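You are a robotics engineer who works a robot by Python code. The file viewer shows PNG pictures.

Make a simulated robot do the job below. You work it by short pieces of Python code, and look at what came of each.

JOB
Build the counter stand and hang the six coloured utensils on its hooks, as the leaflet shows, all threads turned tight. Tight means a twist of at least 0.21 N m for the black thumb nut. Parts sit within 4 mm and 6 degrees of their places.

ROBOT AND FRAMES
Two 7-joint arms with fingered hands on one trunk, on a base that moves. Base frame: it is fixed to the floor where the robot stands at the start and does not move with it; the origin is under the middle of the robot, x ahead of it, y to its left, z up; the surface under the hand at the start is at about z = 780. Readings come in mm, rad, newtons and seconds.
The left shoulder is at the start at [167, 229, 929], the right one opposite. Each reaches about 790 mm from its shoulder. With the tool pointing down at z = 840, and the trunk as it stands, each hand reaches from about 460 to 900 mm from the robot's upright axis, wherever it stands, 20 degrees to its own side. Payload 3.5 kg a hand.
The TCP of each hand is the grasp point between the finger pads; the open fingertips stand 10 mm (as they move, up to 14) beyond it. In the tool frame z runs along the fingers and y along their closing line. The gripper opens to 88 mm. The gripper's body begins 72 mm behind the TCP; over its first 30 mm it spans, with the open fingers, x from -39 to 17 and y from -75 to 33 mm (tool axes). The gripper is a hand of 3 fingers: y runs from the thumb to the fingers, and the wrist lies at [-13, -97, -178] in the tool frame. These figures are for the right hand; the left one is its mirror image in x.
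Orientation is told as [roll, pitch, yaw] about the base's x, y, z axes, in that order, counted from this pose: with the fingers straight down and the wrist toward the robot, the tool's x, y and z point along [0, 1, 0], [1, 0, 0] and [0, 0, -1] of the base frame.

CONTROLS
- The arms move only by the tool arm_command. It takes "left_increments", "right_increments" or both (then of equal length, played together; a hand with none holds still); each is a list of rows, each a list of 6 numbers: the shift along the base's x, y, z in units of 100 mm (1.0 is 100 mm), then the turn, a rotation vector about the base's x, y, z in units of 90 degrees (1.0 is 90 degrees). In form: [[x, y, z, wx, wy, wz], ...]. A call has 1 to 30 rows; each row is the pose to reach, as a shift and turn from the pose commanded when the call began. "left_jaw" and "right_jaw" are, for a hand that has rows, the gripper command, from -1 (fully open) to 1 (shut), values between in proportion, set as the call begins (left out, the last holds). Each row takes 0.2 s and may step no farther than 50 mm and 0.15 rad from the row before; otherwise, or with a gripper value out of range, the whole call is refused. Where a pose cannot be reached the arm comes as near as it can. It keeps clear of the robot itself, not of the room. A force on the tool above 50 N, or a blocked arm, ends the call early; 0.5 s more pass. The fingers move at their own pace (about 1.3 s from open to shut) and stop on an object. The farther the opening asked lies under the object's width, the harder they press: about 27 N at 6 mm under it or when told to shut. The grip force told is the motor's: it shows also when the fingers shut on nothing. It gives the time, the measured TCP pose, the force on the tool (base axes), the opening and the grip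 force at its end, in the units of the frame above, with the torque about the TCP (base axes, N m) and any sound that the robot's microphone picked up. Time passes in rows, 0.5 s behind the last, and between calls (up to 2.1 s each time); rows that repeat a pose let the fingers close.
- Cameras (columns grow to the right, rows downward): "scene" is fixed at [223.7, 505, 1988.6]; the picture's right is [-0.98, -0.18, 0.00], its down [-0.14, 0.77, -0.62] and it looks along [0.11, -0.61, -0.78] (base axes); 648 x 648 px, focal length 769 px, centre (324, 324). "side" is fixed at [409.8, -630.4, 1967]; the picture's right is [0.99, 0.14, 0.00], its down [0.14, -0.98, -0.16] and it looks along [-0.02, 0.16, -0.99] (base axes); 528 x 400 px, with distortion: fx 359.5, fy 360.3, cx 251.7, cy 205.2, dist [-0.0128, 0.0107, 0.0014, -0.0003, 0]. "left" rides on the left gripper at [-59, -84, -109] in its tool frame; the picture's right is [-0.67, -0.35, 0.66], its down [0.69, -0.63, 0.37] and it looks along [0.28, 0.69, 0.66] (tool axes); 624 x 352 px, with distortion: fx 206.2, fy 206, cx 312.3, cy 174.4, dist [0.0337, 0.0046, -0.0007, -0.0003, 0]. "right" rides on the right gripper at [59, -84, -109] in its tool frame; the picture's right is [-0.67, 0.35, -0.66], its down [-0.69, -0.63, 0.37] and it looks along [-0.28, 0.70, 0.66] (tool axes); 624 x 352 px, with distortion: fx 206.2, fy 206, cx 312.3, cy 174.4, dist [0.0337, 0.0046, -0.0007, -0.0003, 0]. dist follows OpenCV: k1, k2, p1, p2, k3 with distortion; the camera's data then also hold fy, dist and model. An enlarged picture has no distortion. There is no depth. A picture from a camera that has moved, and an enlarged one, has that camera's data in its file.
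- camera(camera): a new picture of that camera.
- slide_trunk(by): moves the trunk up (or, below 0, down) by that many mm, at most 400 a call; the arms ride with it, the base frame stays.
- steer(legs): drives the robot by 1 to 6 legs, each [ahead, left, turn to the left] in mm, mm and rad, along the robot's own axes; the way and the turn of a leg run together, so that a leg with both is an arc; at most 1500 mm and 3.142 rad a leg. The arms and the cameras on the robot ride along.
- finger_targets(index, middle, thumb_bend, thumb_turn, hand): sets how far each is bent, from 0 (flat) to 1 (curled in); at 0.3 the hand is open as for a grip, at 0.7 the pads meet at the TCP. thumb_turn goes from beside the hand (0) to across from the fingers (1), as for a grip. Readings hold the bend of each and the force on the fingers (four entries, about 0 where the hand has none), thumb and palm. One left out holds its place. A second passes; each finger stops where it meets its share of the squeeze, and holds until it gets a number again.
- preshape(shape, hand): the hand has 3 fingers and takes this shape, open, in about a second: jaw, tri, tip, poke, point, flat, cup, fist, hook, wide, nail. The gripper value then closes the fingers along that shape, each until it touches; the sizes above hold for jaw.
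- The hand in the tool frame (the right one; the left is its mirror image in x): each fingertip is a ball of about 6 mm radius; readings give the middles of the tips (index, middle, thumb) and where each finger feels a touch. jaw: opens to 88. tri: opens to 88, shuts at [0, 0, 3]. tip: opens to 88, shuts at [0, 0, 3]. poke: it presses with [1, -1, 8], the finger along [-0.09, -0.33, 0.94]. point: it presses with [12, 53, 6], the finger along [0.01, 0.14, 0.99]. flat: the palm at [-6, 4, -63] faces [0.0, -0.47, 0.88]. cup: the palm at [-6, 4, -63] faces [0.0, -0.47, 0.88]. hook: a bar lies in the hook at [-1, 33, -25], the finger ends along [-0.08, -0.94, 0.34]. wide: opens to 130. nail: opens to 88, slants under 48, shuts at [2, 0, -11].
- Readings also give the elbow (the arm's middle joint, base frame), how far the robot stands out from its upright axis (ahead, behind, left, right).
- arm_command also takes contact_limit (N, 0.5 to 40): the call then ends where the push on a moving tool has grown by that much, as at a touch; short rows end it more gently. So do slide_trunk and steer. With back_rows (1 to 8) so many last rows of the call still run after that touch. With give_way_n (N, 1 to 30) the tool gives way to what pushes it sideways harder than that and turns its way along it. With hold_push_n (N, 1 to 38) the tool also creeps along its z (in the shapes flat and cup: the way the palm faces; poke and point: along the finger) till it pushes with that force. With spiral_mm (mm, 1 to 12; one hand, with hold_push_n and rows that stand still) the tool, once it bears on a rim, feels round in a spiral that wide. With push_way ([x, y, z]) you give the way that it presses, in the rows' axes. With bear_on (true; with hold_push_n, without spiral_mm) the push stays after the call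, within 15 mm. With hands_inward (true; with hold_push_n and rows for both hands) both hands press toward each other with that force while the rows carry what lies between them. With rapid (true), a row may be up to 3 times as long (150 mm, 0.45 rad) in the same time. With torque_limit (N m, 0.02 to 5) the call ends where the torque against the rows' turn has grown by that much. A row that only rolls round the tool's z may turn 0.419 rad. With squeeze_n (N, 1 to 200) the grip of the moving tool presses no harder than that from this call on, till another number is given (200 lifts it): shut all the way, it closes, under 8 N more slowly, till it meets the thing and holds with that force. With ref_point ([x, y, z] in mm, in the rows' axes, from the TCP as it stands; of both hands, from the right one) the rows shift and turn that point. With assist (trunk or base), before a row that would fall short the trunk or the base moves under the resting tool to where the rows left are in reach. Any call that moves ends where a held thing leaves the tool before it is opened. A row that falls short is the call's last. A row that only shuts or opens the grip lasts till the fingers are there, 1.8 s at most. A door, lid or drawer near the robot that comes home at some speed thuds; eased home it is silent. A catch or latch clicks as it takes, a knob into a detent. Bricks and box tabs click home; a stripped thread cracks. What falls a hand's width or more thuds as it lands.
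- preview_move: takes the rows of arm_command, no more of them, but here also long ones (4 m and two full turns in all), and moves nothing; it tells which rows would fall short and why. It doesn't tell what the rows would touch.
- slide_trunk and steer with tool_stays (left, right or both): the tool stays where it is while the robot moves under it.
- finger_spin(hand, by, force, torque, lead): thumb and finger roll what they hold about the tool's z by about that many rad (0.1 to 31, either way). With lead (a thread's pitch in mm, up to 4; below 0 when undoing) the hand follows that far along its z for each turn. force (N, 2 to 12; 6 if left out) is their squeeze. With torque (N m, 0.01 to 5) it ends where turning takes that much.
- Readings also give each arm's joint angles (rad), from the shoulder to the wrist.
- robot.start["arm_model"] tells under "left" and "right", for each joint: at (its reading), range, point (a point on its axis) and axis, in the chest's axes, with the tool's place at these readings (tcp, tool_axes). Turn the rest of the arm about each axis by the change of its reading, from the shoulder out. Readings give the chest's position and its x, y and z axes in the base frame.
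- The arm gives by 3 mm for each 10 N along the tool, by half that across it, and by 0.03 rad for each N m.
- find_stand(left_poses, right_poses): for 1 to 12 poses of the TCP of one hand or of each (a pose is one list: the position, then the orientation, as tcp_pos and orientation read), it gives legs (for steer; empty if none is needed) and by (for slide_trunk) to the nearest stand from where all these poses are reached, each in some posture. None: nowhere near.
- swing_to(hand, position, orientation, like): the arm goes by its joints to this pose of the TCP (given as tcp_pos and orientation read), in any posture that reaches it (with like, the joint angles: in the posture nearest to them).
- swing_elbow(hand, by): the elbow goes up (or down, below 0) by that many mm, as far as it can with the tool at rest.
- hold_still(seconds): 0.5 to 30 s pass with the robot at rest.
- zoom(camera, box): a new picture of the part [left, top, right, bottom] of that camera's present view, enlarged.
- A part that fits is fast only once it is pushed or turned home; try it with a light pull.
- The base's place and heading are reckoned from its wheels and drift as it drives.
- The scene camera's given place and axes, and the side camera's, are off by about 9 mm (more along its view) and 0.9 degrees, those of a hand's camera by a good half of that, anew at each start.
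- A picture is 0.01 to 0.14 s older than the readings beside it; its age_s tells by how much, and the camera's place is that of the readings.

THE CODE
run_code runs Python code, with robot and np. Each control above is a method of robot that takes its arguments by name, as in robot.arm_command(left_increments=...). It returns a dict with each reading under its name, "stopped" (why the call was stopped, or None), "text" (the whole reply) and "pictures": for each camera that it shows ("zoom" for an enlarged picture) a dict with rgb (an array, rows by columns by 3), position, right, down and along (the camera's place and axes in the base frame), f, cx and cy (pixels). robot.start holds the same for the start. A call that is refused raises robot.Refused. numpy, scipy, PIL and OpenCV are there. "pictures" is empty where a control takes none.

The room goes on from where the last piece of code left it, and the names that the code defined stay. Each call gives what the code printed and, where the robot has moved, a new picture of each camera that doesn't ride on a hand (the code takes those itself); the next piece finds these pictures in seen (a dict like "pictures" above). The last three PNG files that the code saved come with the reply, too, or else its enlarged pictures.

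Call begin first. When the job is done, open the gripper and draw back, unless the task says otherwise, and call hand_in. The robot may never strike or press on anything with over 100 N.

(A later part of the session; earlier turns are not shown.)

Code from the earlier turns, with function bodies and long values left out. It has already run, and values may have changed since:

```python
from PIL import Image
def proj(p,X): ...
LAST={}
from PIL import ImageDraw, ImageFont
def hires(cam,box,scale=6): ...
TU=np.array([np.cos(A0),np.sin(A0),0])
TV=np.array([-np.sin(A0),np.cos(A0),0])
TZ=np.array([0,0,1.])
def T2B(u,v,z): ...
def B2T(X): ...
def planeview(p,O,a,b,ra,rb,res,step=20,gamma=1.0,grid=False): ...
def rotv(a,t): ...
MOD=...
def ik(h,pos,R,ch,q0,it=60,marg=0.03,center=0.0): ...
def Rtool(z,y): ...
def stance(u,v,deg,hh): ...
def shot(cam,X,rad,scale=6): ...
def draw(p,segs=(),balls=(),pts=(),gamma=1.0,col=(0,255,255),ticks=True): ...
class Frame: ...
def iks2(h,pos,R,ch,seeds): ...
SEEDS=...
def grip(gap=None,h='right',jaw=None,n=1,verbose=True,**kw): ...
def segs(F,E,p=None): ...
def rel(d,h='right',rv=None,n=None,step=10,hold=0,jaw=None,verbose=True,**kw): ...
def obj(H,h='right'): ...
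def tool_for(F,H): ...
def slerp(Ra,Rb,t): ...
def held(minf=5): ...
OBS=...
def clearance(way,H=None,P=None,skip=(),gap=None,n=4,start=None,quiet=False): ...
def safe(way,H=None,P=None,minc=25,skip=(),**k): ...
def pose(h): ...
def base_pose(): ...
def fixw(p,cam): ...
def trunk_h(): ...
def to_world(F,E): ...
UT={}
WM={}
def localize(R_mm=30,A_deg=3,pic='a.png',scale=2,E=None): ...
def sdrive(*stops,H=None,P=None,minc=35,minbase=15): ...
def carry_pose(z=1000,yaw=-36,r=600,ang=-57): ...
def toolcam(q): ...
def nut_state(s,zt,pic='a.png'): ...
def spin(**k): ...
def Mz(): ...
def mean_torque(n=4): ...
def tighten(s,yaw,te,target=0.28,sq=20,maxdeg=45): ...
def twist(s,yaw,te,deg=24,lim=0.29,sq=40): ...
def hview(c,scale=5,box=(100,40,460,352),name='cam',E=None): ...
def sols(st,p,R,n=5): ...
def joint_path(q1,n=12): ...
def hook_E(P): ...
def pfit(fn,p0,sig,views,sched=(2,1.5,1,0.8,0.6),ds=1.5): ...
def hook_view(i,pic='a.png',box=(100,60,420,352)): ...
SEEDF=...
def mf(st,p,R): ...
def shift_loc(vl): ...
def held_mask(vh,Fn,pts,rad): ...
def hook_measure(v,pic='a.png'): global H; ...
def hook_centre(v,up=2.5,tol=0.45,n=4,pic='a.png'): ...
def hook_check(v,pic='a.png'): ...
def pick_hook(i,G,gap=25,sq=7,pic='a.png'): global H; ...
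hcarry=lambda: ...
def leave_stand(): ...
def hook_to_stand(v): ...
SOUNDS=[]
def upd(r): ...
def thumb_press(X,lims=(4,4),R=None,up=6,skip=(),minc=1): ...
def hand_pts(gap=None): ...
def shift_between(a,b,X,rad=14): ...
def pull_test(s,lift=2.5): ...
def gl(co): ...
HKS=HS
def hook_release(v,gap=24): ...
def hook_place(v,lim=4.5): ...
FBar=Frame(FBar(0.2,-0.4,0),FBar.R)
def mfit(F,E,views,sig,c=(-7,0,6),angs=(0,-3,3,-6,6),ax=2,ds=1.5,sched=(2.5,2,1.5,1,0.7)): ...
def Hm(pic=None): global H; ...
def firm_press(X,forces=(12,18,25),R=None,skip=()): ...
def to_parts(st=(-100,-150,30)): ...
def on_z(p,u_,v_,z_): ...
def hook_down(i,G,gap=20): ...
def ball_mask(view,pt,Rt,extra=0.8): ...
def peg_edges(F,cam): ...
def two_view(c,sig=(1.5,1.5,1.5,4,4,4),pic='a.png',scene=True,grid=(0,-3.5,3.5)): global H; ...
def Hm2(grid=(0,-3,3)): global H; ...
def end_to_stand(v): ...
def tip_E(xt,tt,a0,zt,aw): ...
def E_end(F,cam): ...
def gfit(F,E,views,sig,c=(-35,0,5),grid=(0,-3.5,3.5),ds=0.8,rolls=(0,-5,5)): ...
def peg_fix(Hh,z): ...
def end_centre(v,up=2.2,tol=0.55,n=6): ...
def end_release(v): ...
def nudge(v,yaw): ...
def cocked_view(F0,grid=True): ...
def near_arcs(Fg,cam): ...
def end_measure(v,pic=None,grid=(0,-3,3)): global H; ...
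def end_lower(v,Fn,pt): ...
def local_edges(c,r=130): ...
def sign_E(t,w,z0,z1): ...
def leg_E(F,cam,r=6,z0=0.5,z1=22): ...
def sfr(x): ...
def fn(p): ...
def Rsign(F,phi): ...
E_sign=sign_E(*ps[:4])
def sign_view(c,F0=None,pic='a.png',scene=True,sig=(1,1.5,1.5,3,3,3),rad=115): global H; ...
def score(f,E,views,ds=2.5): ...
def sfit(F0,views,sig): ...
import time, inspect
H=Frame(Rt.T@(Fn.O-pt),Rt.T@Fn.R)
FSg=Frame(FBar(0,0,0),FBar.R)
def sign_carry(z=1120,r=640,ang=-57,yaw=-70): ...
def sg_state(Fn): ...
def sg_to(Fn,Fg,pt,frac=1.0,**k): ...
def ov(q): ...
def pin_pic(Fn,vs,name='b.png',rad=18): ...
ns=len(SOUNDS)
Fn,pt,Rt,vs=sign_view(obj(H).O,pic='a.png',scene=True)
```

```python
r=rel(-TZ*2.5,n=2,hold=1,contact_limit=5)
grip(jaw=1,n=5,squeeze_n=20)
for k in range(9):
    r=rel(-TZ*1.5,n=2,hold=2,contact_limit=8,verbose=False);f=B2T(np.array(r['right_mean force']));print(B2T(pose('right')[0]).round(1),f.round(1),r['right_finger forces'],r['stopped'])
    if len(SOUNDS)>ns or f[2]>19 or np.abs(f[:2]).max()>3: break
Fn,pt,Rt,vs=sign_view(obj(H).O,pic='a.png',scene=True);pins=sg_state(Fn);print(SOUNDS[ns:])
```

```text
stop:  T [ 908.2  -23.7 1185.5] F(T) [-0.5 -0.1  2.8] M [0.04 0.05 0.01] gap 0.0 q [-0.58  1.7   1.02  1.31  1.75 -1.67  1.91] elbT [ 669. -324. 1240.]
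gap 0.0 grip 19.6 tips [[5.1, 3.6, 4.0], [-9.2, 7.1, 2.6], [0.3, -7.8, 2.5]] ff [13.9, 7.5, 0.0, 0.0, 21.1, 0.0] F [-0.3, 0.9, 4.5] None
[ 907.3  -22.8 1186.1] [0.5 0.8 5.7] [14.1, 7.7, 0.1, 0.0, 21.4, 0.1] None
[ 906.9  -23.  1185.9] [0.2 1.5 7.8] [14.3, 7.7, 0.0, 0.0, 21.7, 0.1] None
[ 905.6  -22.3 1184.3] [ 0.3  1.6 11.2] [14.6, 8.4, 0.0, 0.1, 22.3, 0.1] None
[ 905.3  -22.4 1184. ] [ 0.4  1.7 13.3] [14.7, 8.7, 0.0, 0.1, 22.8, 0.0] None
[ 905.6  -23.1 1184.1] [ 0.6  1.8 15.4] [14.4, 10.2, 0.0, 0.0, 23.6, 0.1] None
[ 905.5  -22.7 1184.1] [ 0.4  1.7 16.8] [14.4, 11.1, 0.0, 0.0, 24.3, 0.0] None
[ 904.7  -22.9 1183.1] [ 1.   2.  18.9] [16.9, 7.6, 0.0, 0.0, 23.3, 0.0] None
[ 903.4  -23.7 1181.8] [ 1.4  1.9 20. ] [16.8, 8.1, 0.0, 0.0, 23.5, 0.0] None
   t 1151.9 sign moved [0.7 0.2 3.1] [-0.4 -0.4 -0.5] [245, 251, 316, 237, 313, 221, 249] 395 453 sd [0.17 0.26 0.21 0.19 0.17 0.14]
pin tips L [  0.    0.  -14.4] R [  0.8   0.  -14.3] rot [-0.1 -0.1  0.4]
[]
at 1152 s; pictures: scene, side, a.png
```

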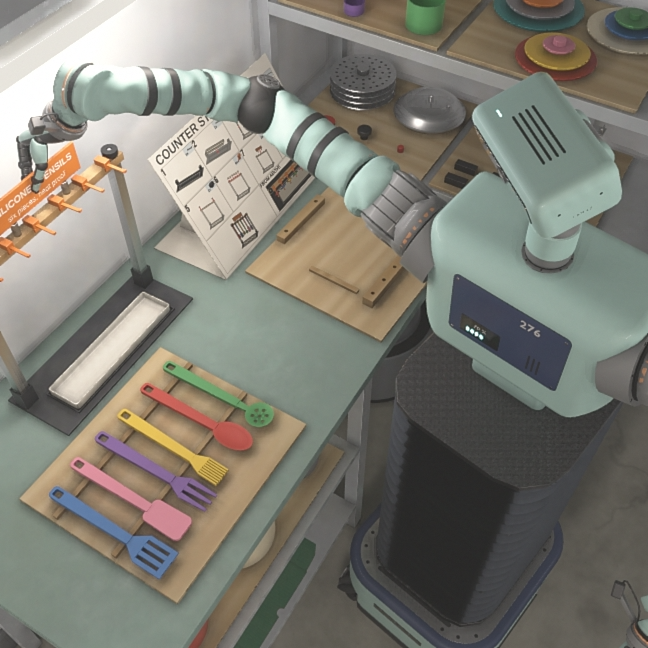

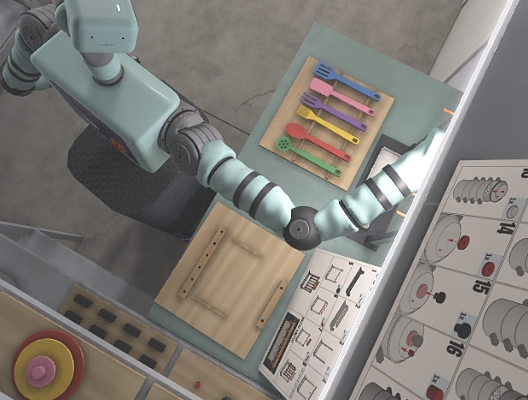

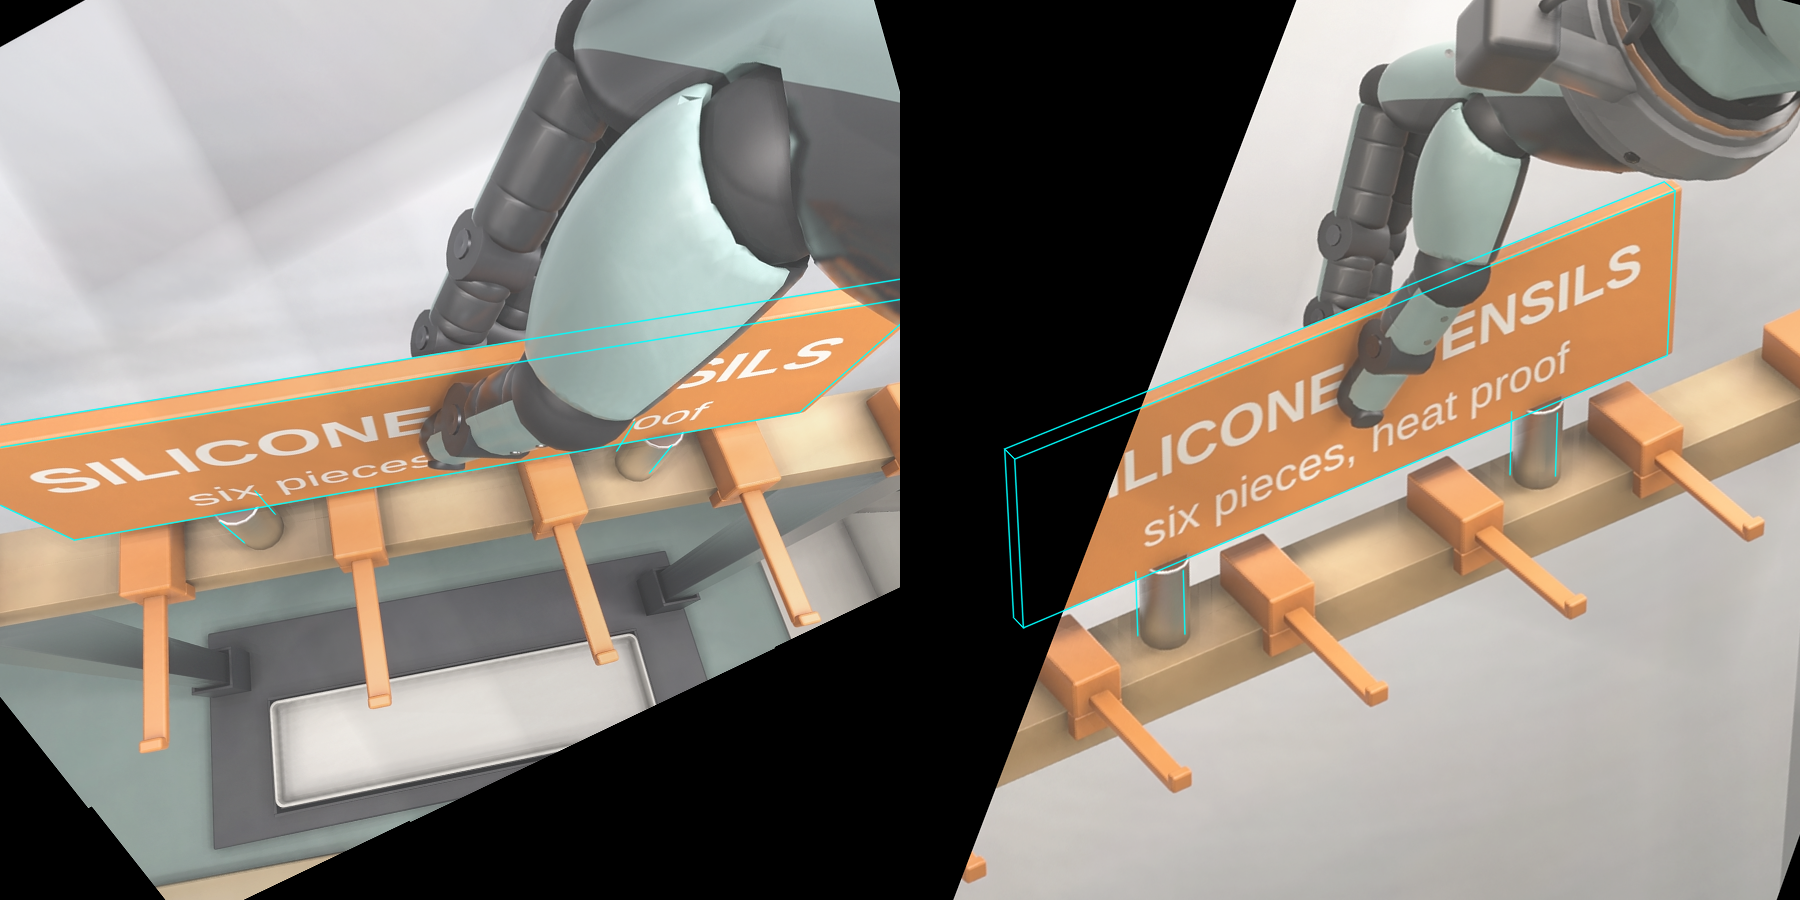

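```python
for k in range(10):
    f=B2T(np.array(LAST['right_mean force']))
    if f[2]<3.5: break
    r=rel(TZ*min(4,max(1,(f[2]-2)*0.45))-TU*np.clip(-f[0]*0.3,-.5,.5)+TV*np.clip(f[1]*0.3,-.5,.5),n=2,hold=2,verbose=False);print(B2T(pose('right')[0]).round(1),B2T(np.array(r['right_mean force'])).round(1))
grip(jaw=1,n=3,squeeze_n=6)
grip(14,n=4);grip(36,n=4)
Fn,pt,Rt,vs=sign_view(FBar(0,0,0),F0=FSg,pic='a.png',scene=True);pins=sg_state(Fn)
```

```text
[ 906.2  -22.3 1181.9] [ 0.1  0.4 13.5]
[ 907.3  -22.2 1182. ] [ 0.1 -0.7  6. ]
[ 907.9  -22.7 1183.8] [-0.1 -0.1  3.9]
[ 908.   -23.2 1183.4] [-0.   0.4  2.1]
gap 0.0 grip 6.1 tips [[5.3, 0.4, 4.0], [-8.9, 6.0, 2.9], [0.1, -11.0, 3.1]] ff [8.9, 1.8, 0.0, 0.0, 10.4, 0.0] F [0.4, 0.3, 2.3] None
gap 13.8 grip 0.0 tips [[5.0, 12.6, 4.2], [-8.7, 13.5, 2.5], [0.4, -13.8, 2.9]] ff [0.1, 0.0, 0.1, 0.0, 0.0, 0.0] F [-0.2, -0.1, 0.0] None
gap 34.5 grip 0.1 tips [[5.4, 24.3, 3.6], [-10.9, 24.4, 3.4], [-0.3, -25.3, 2.0]] ff [0.1, 0.1, 0.0, 0.0, 0.1, 0.0] F [-0.8, -1.1, 0.3] None
   t 1159.8 sign moved [-1.6 -0.7  0.4] [ 0.4  0.4 -0. ] [362] 422 459 sd [0.13 0.21 0.16 0.16 0.15 0.11]
pin tips L [ -0.3  -0.3 -13.6] R [  0.4  -0.3 -13.5] rot [-0.1  0.   0.4]
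at 1160 s; pictures: scene, side, a.png
```

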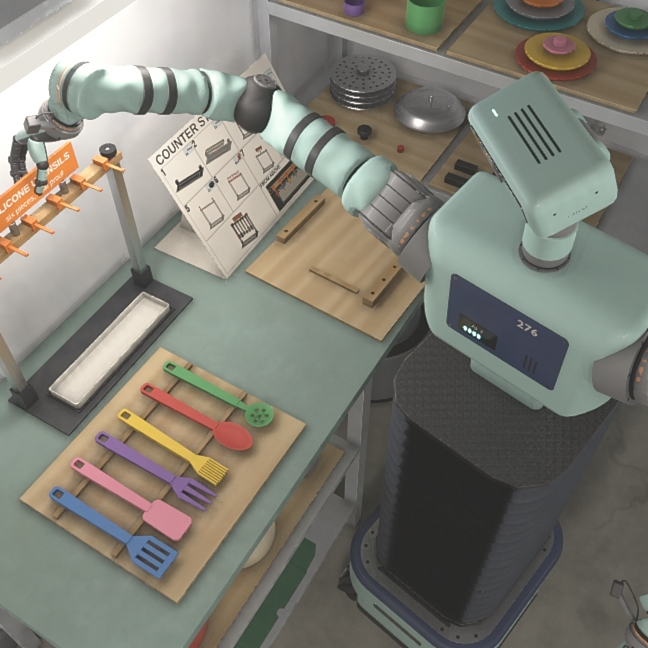

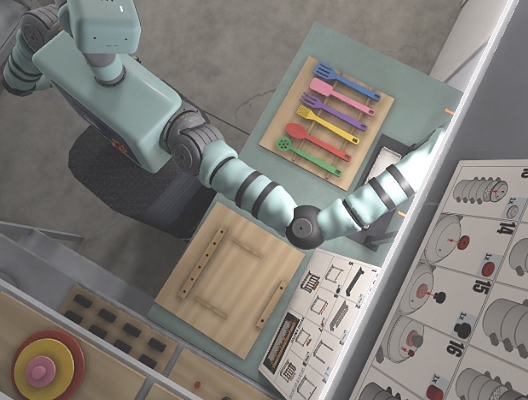

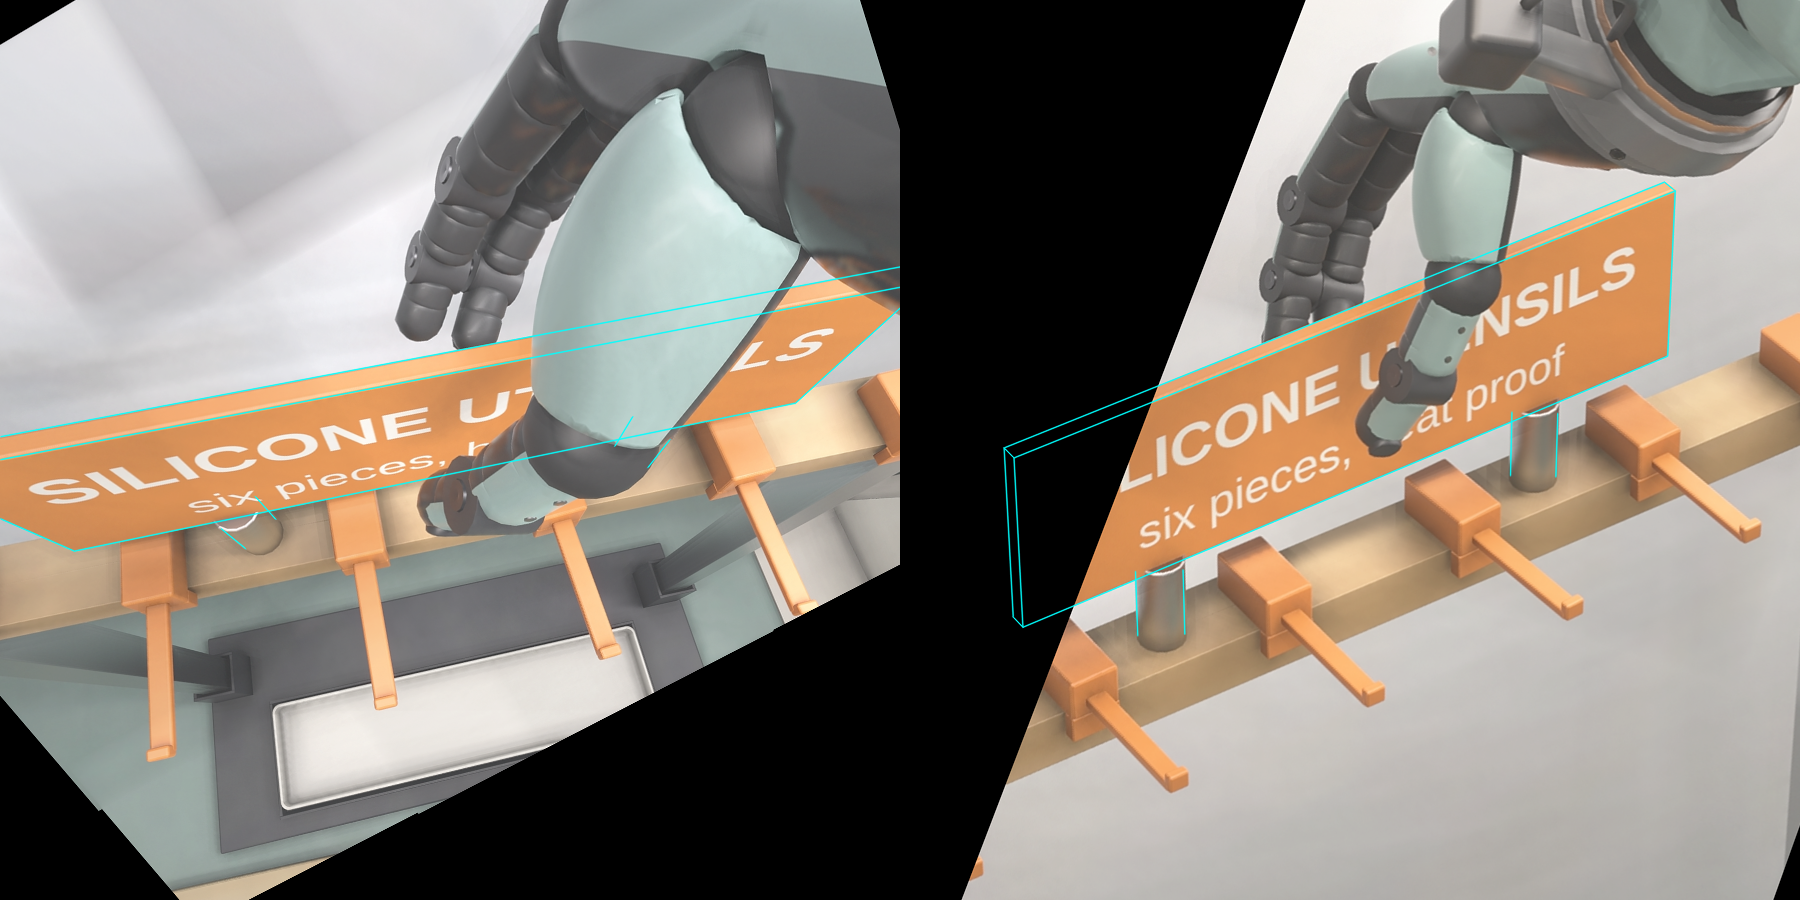

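```python
FSg=Frame(FBar(0,0,0.2),FBar.R)
OBS['sign']=(FSg,[-3,-100,24],[3,100,79]);OBS['signlegs']=(FSg,[-7,-65,0],[7,65,25])
OBS['lamp']=(OBS['lamp'][0],[760,-900,1450],[980,500,1700])
WM['sign']=to_world(FSg,E_sign)
p,R=pose('right');R1=rotv(TV,np.radians(-8))@R;R2=rotv(TV,np.radians(-16))@R
print(B2T(R2[:,2]).round(2))
way=[(p+TZ*18-TV*8,R),(p+TZ*38-TV*16,R1),(p+TZ*42-TV*16-TU*25,R2),(p+TZ*42-TV*10-TU*110,R2)]
clearance(way,n=5)
r=safe(way,minc=6,step=10,ang=0.06,hold=1,contact_limit=3)
vl=hview(FBar(0,0,30),name='cam');f=sfit(FSg,[vl,shot('scene',FBar(0,0,40),115)],(1,1.5,1.5,3,3,3));sg_state(f)
draw(vl,segs=segs(f,E_sign,vl)).save('a.png')
```

```text
[ 0.21  0.47 -0.86]
clearance [('sign', (8.2, 'hand2', np.float64(0.0))), ('wall', (22.0, 'hand5', np.float64(1.0))), ('signlegs', (25.2, 'hand1', np.float64(0.0))), ('lamp', (25.6, 'hand15', np.float64(2.0))), ('hk-29', (36.4, 'hand1', np.float64(0.0)))]
stop:  T [ 800.   -33.5 1224.9] F(T) [-0.5 -0.4  0.4] M [-0.01 -0.04 -0.04] gap 34.5 q [-0.63  1.55  1.28  1.96  1.66 -2.09  2.39] elbT [ 664. -360. 1214.]
cam fit x [-0.92 -1.9   1.31 -0.11  0.03  0.01] sd [0.09 0.07 0.08 0.01 0.02 0.02] inliers 1699 / 2136 [2136]
pin tips L [ -0.2  -0.2 -13.6] R [  0.5  -0.2 -13.2] rot [-0.2 -0.   0.3]
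at 1166 s; pictures: scene, side, a.png
```

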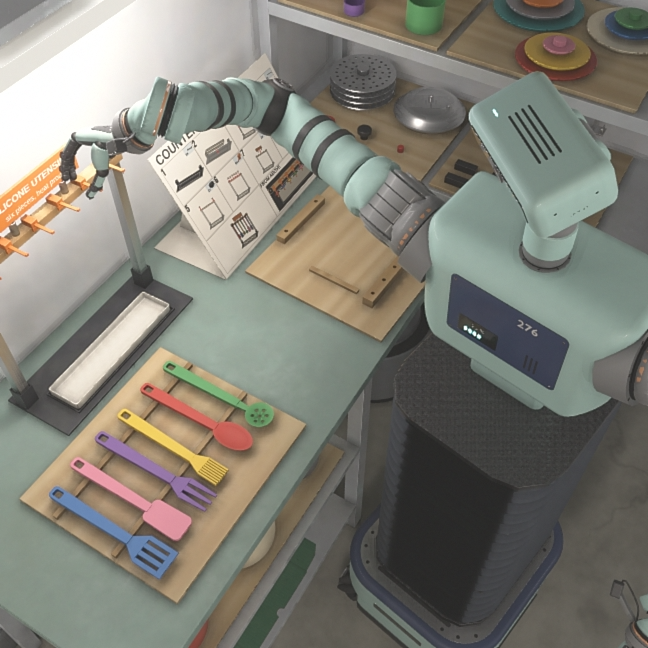

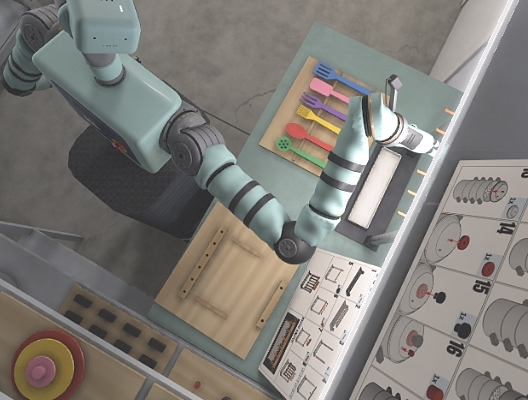

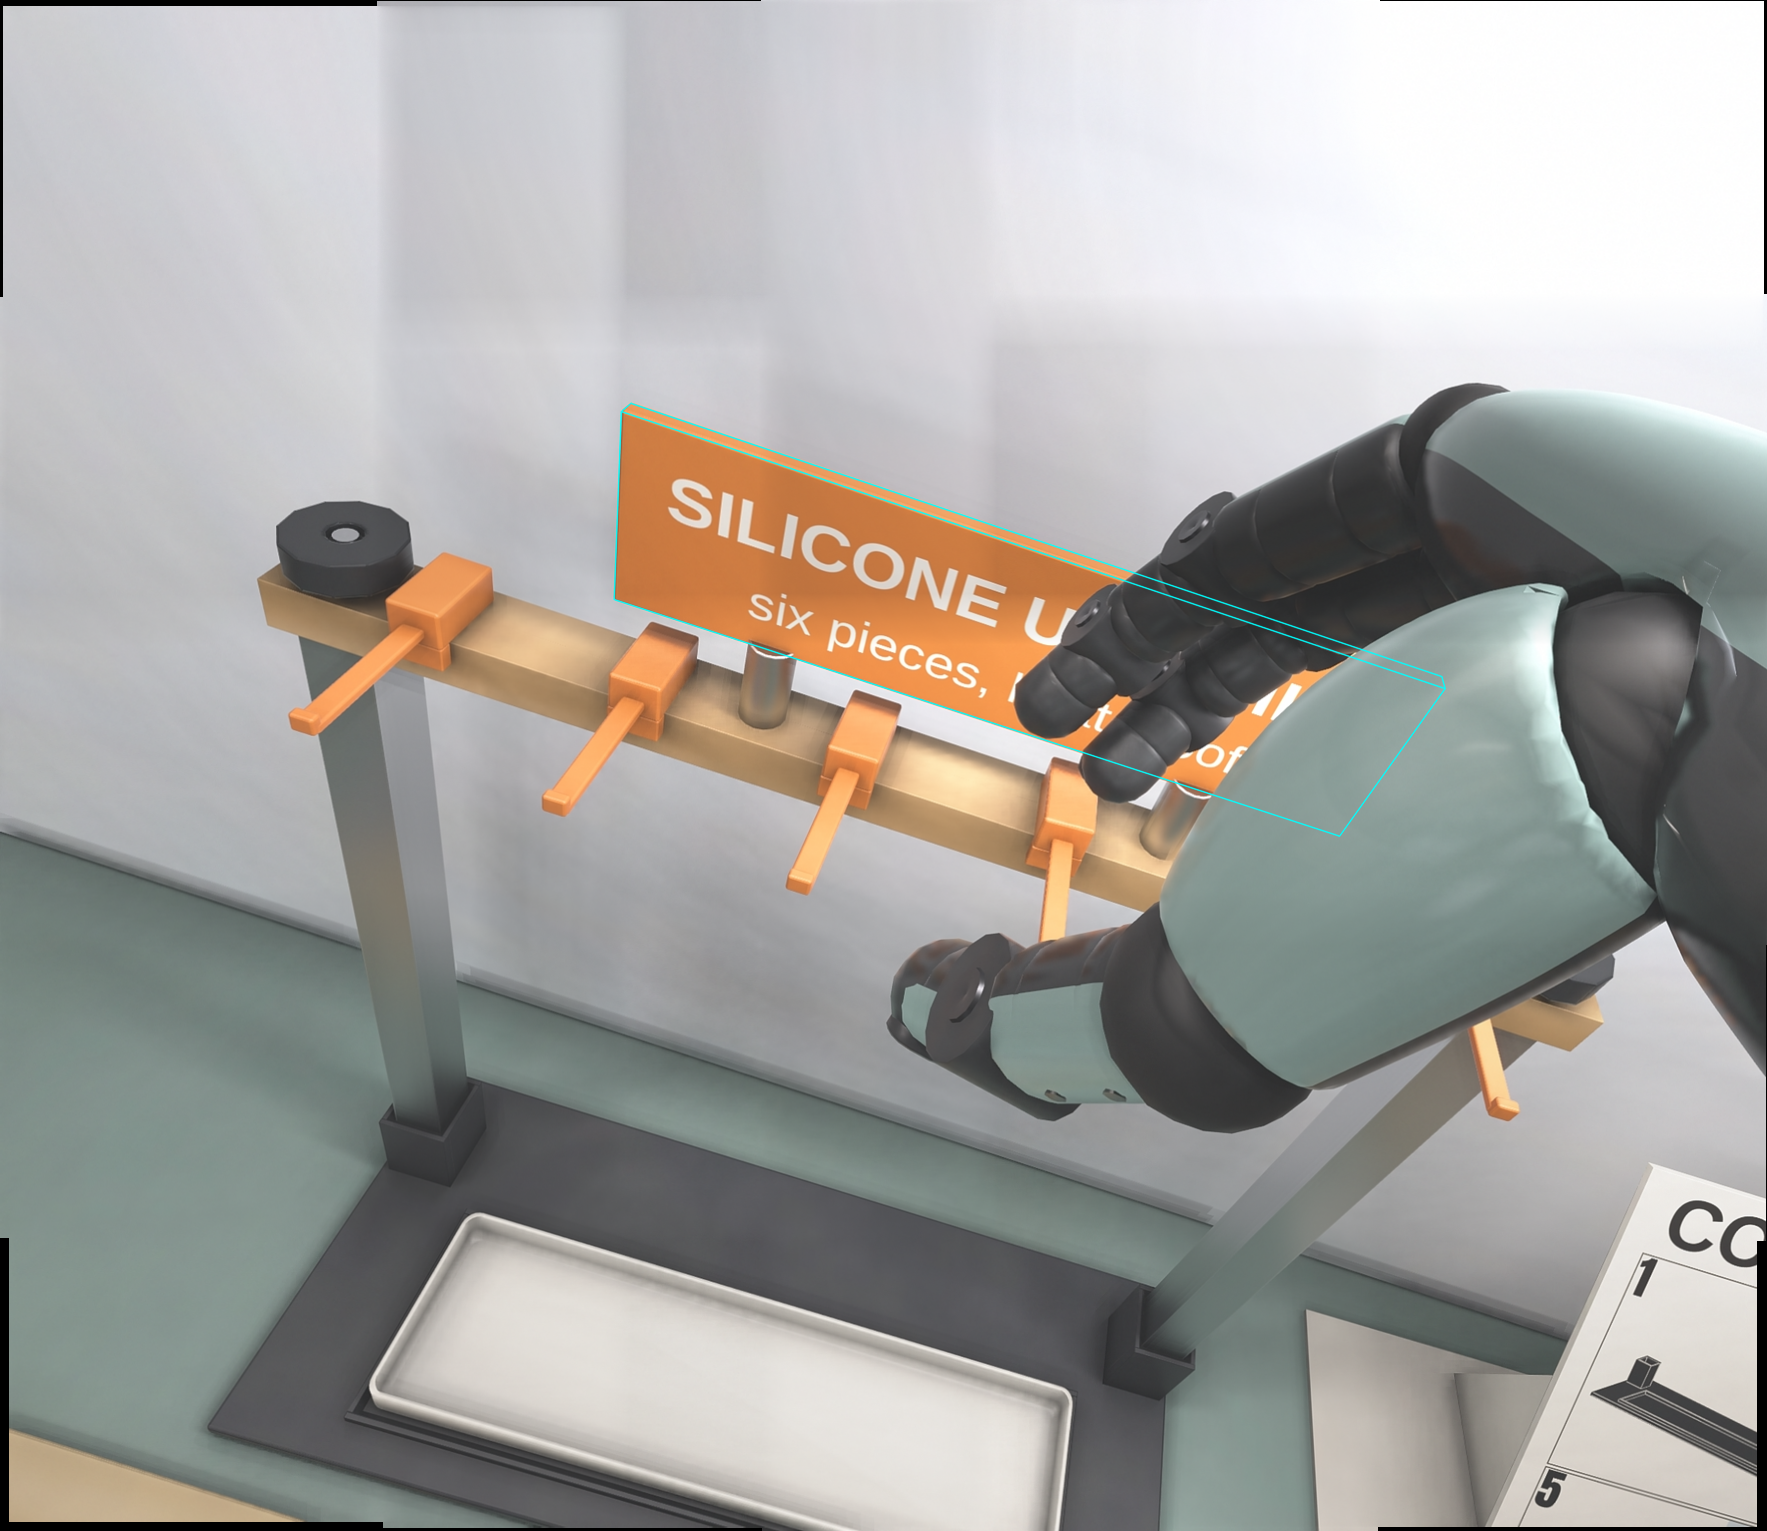

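```python
print(MOD['right']['rng'].round(2).tolist())
HOOK={'red':145,'blue':87,'yellow':29,'green':-29,'pink':-87,'purple':-145}
for n_,F in UT.items(): print(n_,B2T(F.O).round(1),np.degrees(np.arctan2(B2T(F.u)[1],B2T(F.u)[0])).round(1),B2T(F.R[:,2]).round(3))
Rhang=np.stack([FBar.R[:,2],FBar.v,-FBar.u],1)   # utensil axes when it hangs
def ut_H(g=75,s=1,tilt=0):
    F=Frame(np.zeros(3),np.eye(3));R=rotv(np.array([0,1.,0]),np.radians(-tilt))@Rtool(np.array([0,0,-1.]),np.array([0,s,0.]))
    p=np.array([-g,0,-5.])-R[:,2]*3;return Frame(-R.T@p,R.T)
def hangF(name,x=-36.5,z=0.): return Frame(HKS[HOOK[name]](x,0,4.9+z),Rhang)
def ut_way(name,Hh):
    p0,R0=tool_for(UT[name],Hh);p1,R1=tool_for(hangF(name),Hh)
    return [(p0,R0),(p0+TZ*80,R0),((p0+p1)/2-TU*20+TZ*70,slerp(R0,R1,0.5)),(p1-FBar.u*70,R1),(p1,R1)]
def track(st,way,seeds=None):
    ch=stance(*st);m=MOD['right'];best=None
    for m0,q,el in iks2('right',way[0][0],way[0][1],ch,seeds or (list(SEEDS)+SEEDF))[:6]:
        mm=m0;qs=[q];ok=True
        for (pa,Ra),(pb,Rb) in zip(way[:-1],way[1:]):
            for t in(0.25,0.5,0.75,1):
                q2,e=ik('right',pa+(pb-pa)*t,slerp(Ra,Rb,t),ch,q)
                if e>2e-3 or np.abs(q2-q).max()>0.9: ok=False;break
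                q=q2;mm=min(mm,(q-m['rng'][:,0]).min(),(m['rng'][:,1]-q).min())
            if not ok: break
            qs.append(q)
        if ok and (best is None or mm>best[0]): best=(mm,qs)
    return best
t0=time.time()
for s in(1,-1):
    for st in[(135,-150,80,200),(100,0,60,200),(80,100,45,200),(60,200,30,200),(80,300,0,200),(0,200,15,200)]:
        b=track(st,ut_way('green',ut_H(75,s)));print(s,st,None if b is None else (round(b[0],2),b[1][0].round(2),b[1][-1].round(2)))
print(time.time()-t0)
```

```text
[[-1.15, 2.97], [-0.4, 2.57], [-2.57, 2.57], [0.03, 2.51], [-2.86, 2.86], [-2.86, 2.86], [-3.0, 3.0]]
blue [710.1 268.8 809.4] -0.2 [ 0. -0.  1.]
pink [718.  208.8 809.4] -0.2 [-0. -0.  1.]
purple [717.2 147.4 809.3] -0.3 [ 0. -0.  1.]
yellow [713.6  90.6 809.3] -2.6 [ 0. -0.  1.]
red [715.4  24.4 809.4] -0.3 [ 0. -0.  1.]
green [711.5 -36.8 809.5] -0.2 [0. 0. 1.]
1 (135, -150, 80, 200) None
1 (100, 0, 60, 200) (np.float64(0.03), array([-1.12,  1.47,  0.43,  1.98, -0.96,  0.4 ,  1.82]), array([-0.65,  0.96,  0.82,  1.92, -2.71,  0.19,  2.27]))
1 (80, 100, 45, 200) (np.float64(0.16), array([-0.57,  1.91, -0.25,  1.78, -0.1 ,  0.55,  0.97]), array([ 1.03,  2.05, -1.69,  1.71,  1.51,  0.89, -1.61]))
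1 (60, 200, 30, 200) (np.float64(0.5), array([ 0.61,  1.67, -1.15,  1.48, -0.71,  0.92,  1.16]), array([ 1.49,  1.72, -2.04,  1.32,  1.15,  0.86, -1.22]))
1 (80, 300, 0, 200) None
1 (0, 200, 15, 200) (np.float64(0.16), array([ 1.32,  1.09, -1.78,  0.83, -0.7 ,  1.24,  1.01]), array([ 1.31,  0.83, -0.76,  0.19, -0.51,  0.95, -0.41]))
-1 (135, -150, 80, 200) (np.float64(0.03), array([ 0.21,  1.72, -0.75,  2.06, -2.13,  1.83, -0.27]), array([-0.64,  2.32, -0.24,  1.91, -2.83,  2.1 ,  0.45]))
-1 (100, 0, 60, 200) (np.float64(0.03), array([ 0.46, -0.12,  0.95,  2.06,  0.13, -2.79,  2.5 ]), array([ 0.23,  0.5 ,  0.61,  1.9 , -0.48, -1.65,  2.97]))
-1 (80, 100, 45, 200) (np.float64(0.03), array([ 0.44, -0.01,  0.76,  1.94,  0.25, -2.78,  2.47]), array([ 0.35,  0.57,  0.45,  1.74, -0.43, -1.5 ,  2.97]))
-1 (60, 200, 30, 200) (np.float64(0.03), array([ 0.46,  0.19,  0.52,  1.72,  0.51, -2.79,  2.56]), array([ 0.56,  0.62,  0.26,  1.48, -0.44, -1.28,  2.97]))
-1 (80, 300, 0, 200) (np.float64(0.03), array([ 0.78,  0.27, -0.05,  1.27,  0.62, -2.51,  2.53]), array([ 1.08,  0.26,  0.12,  0.88, -0.87, -0.83,  2.97]))
-1 (0, 200, 15, 200) None
4.535913705825806
at 1166 s; pictures: none, as the robot has not moved
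```

```python
res={}
t0=time.time()
for name in HOOK:
    way=ut_way(name,ut_H(75,1));vm=(B2T(way[0][0])[1]+B2T(way[-1][0])[1])/2;out=[]
    for (u,deg) in[(100,15),(75,30),(30,30),(65,45),(20,45)]:
        for dv in(60,130,200,270):
            for h in(200,):
                st=(u,round(vm+dv),deg,h);b=track(st,way,SEEDF+[np.array([0.61,1.67,-1.15,1.48,-0.71,0.92,1.16])])
                if b: out.append((round(float(b[0]),2),st))
    out.sort(reverse=True);res[name]=out;print(name,out[:7])
print(time.time()-t0)
q=fixw(hires('side',(0,0,528,400),2),'side')
I=Image.fromarray(q['rgb']);d=ImageDraw.Draw(I)
for u in range(-400,500,200):
    for v in range(-200,1000,200):
        x,y=proj(q,T2B(u,v,0)[None])[0];d.ellipse([x-2,y-2,x+2,y+2],fill='yellow');d.text((x+3,y),'%d,%d'%(u,v),fill='yellow')
I.save('a.png')
```

```text
red [(0.73, (100, 345, 15, 200)), (0.65, (30, 275, 30, 200)), (0.57, (30, 345, 30, 200)), (0.46, (20, 135, 45, 200)), (0.43, (75, 345, 30, 200)), (0.36, (65, 135, 45, 200)), (0.29, (20, 345, 45, 200))]
blue [(0.76, (100, 438, 15, 200)), (0.74, (30, 298, 30, 200)), (0.71, (30, 368, 30, 200)), (0.67, (100, 368, 15, 200)), (0.55, (30, 438, 30, 200)), (0.54, (75, 298, 30, 200)), (0.51, (100, 298, 15, 200))]
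yellow [(0.79, (100, 321, 15, 200)), (0.73, (30, 181, 30, 200)), (0.66, (30, 251, 30, 200)), (0.65, (100, 251, 15, 200)), (0.56, (30, 321, 30, 200)), (0.45, (20, 111, 45, 200)), (0.42, (75, 321, 30, 200))]
green [(0.78, (100, 226, 15, 200)), (0.71, (30, 86, 30, 200)), (0.67, (100, 156, 15, 200)), (0.66, (30, 156, 30, 200)), (0.56, (30, 226, 30, 200)), (0.46, (20, 16, 45, 200)), (0.42, (75, 226, 30, 200))]
pink [(0.75, (30, 180, 30, 200)), (0.69, (100, 250, 15, 200)), (0.64, (100, 320, 15, 200)), (0.63, (30, 250, 30, 200)), (0.48, (75, 180, 30, 200)), (0.43, (100, 180, 15, 200)), (0.43, (75, 320, 30, 200))]
purple [(0.75, (30, 121, 30, 200)), (0.69, (100, 191, 15, 200)), (0.64, (100, 261, 15, 200)), (0.62, (30, 191, 30, 200)), (0.47, (75, 121, 30, 200)), (0.43, (100, 121, 15, 200)), (0.43, (75, 261, 30, 200))]
16.592939615249634
at 1166 s; pictures: a.png
```

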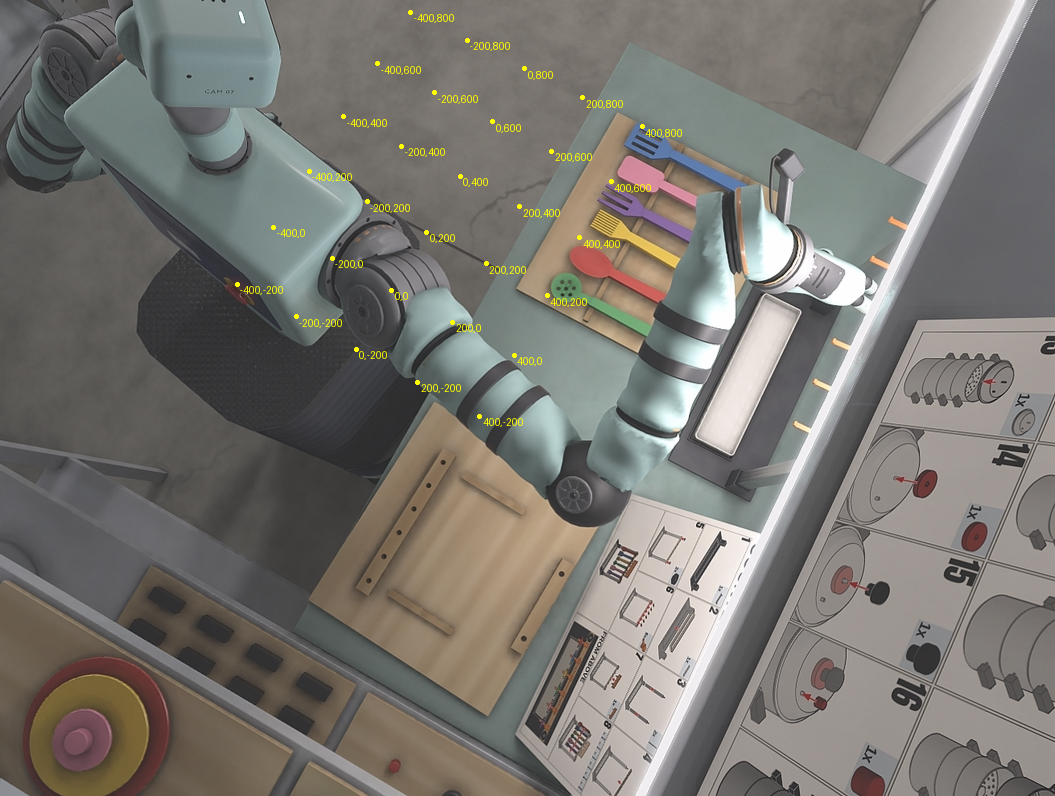

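```python
p,R=pose('right');pc,Rc=carry_pose();print(B2T(pc))
r=safe([(p-TU*50+TV*40-TZ*40,R),(pc,Rc)],minc=20,step=35,ang=0.12)
sdrive((40,-260,None),(40,220,None),(None,None,28))
localize(R_mm=35,A_deg=3)
```

```text
[ 690.31  -31.05 1000.  ]
stop:  T [688.6 -28.6 999.9] F(T) [-0.4 -0.3  0.3] M [-0.03  0.01 -0.03] gap 34.5 q [-0.69  1.4   0.76  2.26  1.41 -1.52  1.54] elbT [ 657. -390. 1172.]
drive clearance [('base/table', 20), ('arm-29', 135), ('arm29', 136), ('arm87', 155)]
drive None [ 37.  218.1  27.3] [372.0, 254.0, 462.0, 597.0]
localize: peak 2.6, inliers 1769/2206, dz -0.0, sd [0.06 0.04 0.01] hand moved by [2.1 0.3 0. ] turn 0.23 base [ 38.  216.3  29.1]
at 1176 s; pictures: scene, side, a.png
```

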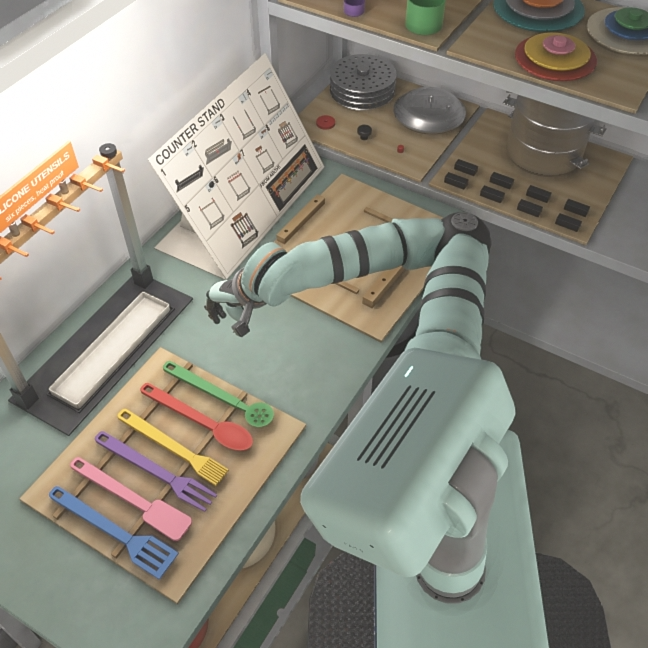

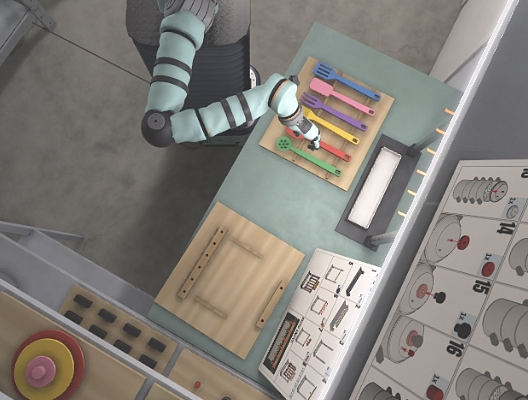

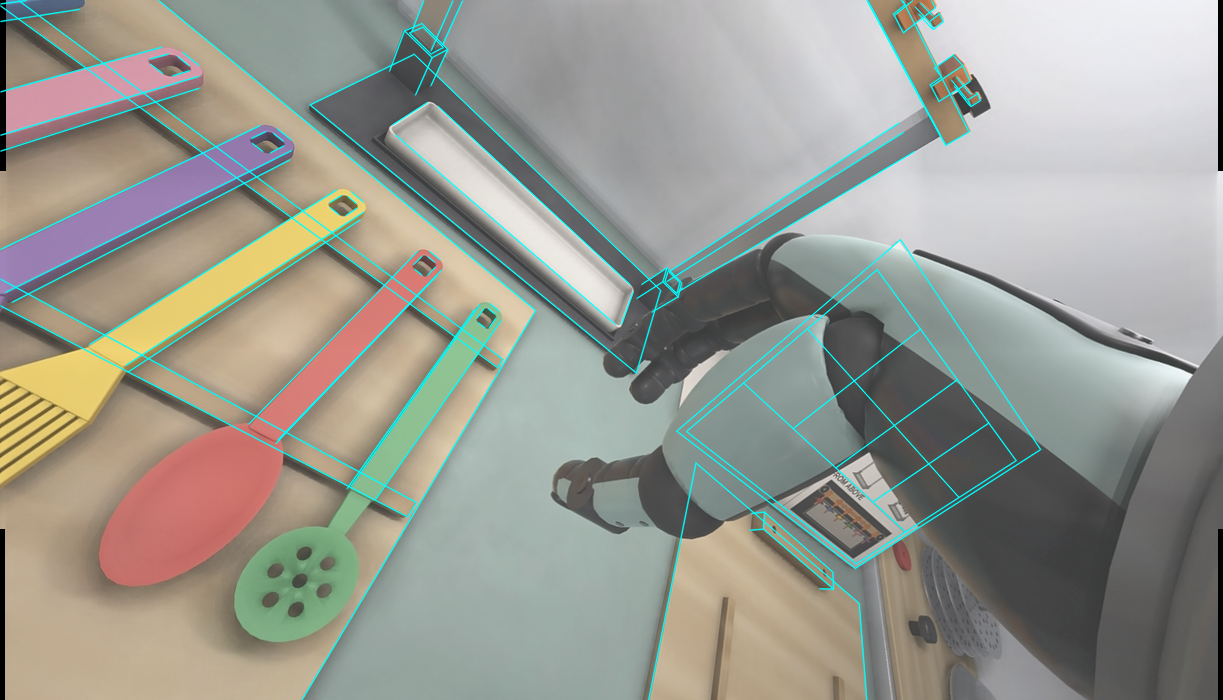

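```python
qs=fixw(hires('scene',(215,115,325,260),6),'scene')
Image.fromarray(qs['rgb']).resize((880,1160),Image.LANCZOS).save('a.png')
qs=fixw(hires('scene',(20,340,310,610),4),'scene')
I=planeview(qs,T2B(0,0,804),TV,TU,(310,-80),(750,440),3,step=20);I.save('b.png')
pk,Rk=tool_for(UT['purple'],ut_H(88,1))
st=(*base_pose(),200)
b=track(st,ut_way('purple',ut_H(88,1)),SEEDF+[np.array([0.61,1.67,-1.15,1.48,-0.71,0.92,1.16])]);print(b[0],[q.round(2) for q in b[1]])
ph=T2B(630,60,1000)
o=iks2('right',ph,Rk,stance(*base_pose(),trunk_h()),[b[1][0],b[1][1]]+SEEDF)
for x in o: print(round(x[0],2),x[1].round(2),B2T(x[2]).round(0))
way=joint_path(o[0][1]);clearance(way)
```

```text
0.4924801122374327 [array([ 0.97,  1.39, -1.28,  1.55, -1.13,  0.76,  1.82]), array([ 1.1 ,  1.53, -1.26,  1.67, -1.17,  0.88,  1.91]), array([ 0.87,  1.96, -1.17,  1.7 , -0.3 ,  0.41,  0.8 ]), array([ 0.91,  1.81, -1.65,  1.14,  0.86,  1.19, -1.07]), array([ 0.99,  1.48, -1.67,  0.53,  0.66,  1.27, -0.77])]
0.91 [ 0.59  1.63 -0.55  1.6  -1.29  1.3   1.72] [ 401. -191. 1202.]
0.91 [ 0.64  1.66 -0.64  1.6  -1.25  1.27  1.71] [ 401. -190. 1210.]
0.83 [ 1.07  1.74 -1.19  1.62 -1.05  1.15  1.64] [ 403. -182. 1244.]
0.83 [ 1.08  1.74 -1.2   1.62 -1.05  1.15  1.64] [ 403. -182. 1245.]
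0.28 [-0.87  2.29  0.41  1.48 -0.36  1.02  1.26] [ 406. -125. 1314.]
[ 616.  -40. 1017.] [ 0.2   0.11 -0.97] [ 282. -264. 1163.]
[ 656.  -12. 1040.] [ 0.36  0.21 -0.91] [ 297. -257. 1159.]
[ 684.   18. 1066.] [ 0.48  0.31 -0.82] [ 312. -251. 1156.]
[ 701.   50. 1090.] [ 0.55  0.42 -0.73] [ 326. -244. 1156.]
[ 705.   83. 1108.] [ 0.56  0.51 -0.66] [ 340. -236. 1157.]
[ 698.  113. 1116.] [ 0.52  0.59 -0.62] [ 352. -229. 1160.]
[ 685.  137. 1112.] [ 0.44  0.63 -0.64] [ 363. -222. 1164.]
[ 669.  150. 1096.] [ 0.35  0.62 -0.7 ] [ 374. -215. 1170.]
[ 654.  150. 1072.] [ 0.25  0.55 -0.8 ] [ 383. -208. 1177.]
[ 642.  134. 1043.] [ 0.16  0.42 -0.89] [ 390. -202. 1184.]
[ 634.  103. 1018.] [ 0.08  0.23 -0.97] [ 396. -196. 1193.]
[ 630.   60. 1000.] [-0.  0. -1.] [ 401. -191. 1202.]
clearance [('arm87', (110.5, 'hand4', np.float64(4.78))), ('arm145', (116.3, 'hand4', np.float64(5.22))), ('arm29', (116.6, 'hand4', np.float64(4.0))), ('arm-29', (134.9, 'hand5', np.float64(3.33)))]
at 1176 s; pictures: a.png, b.png
```

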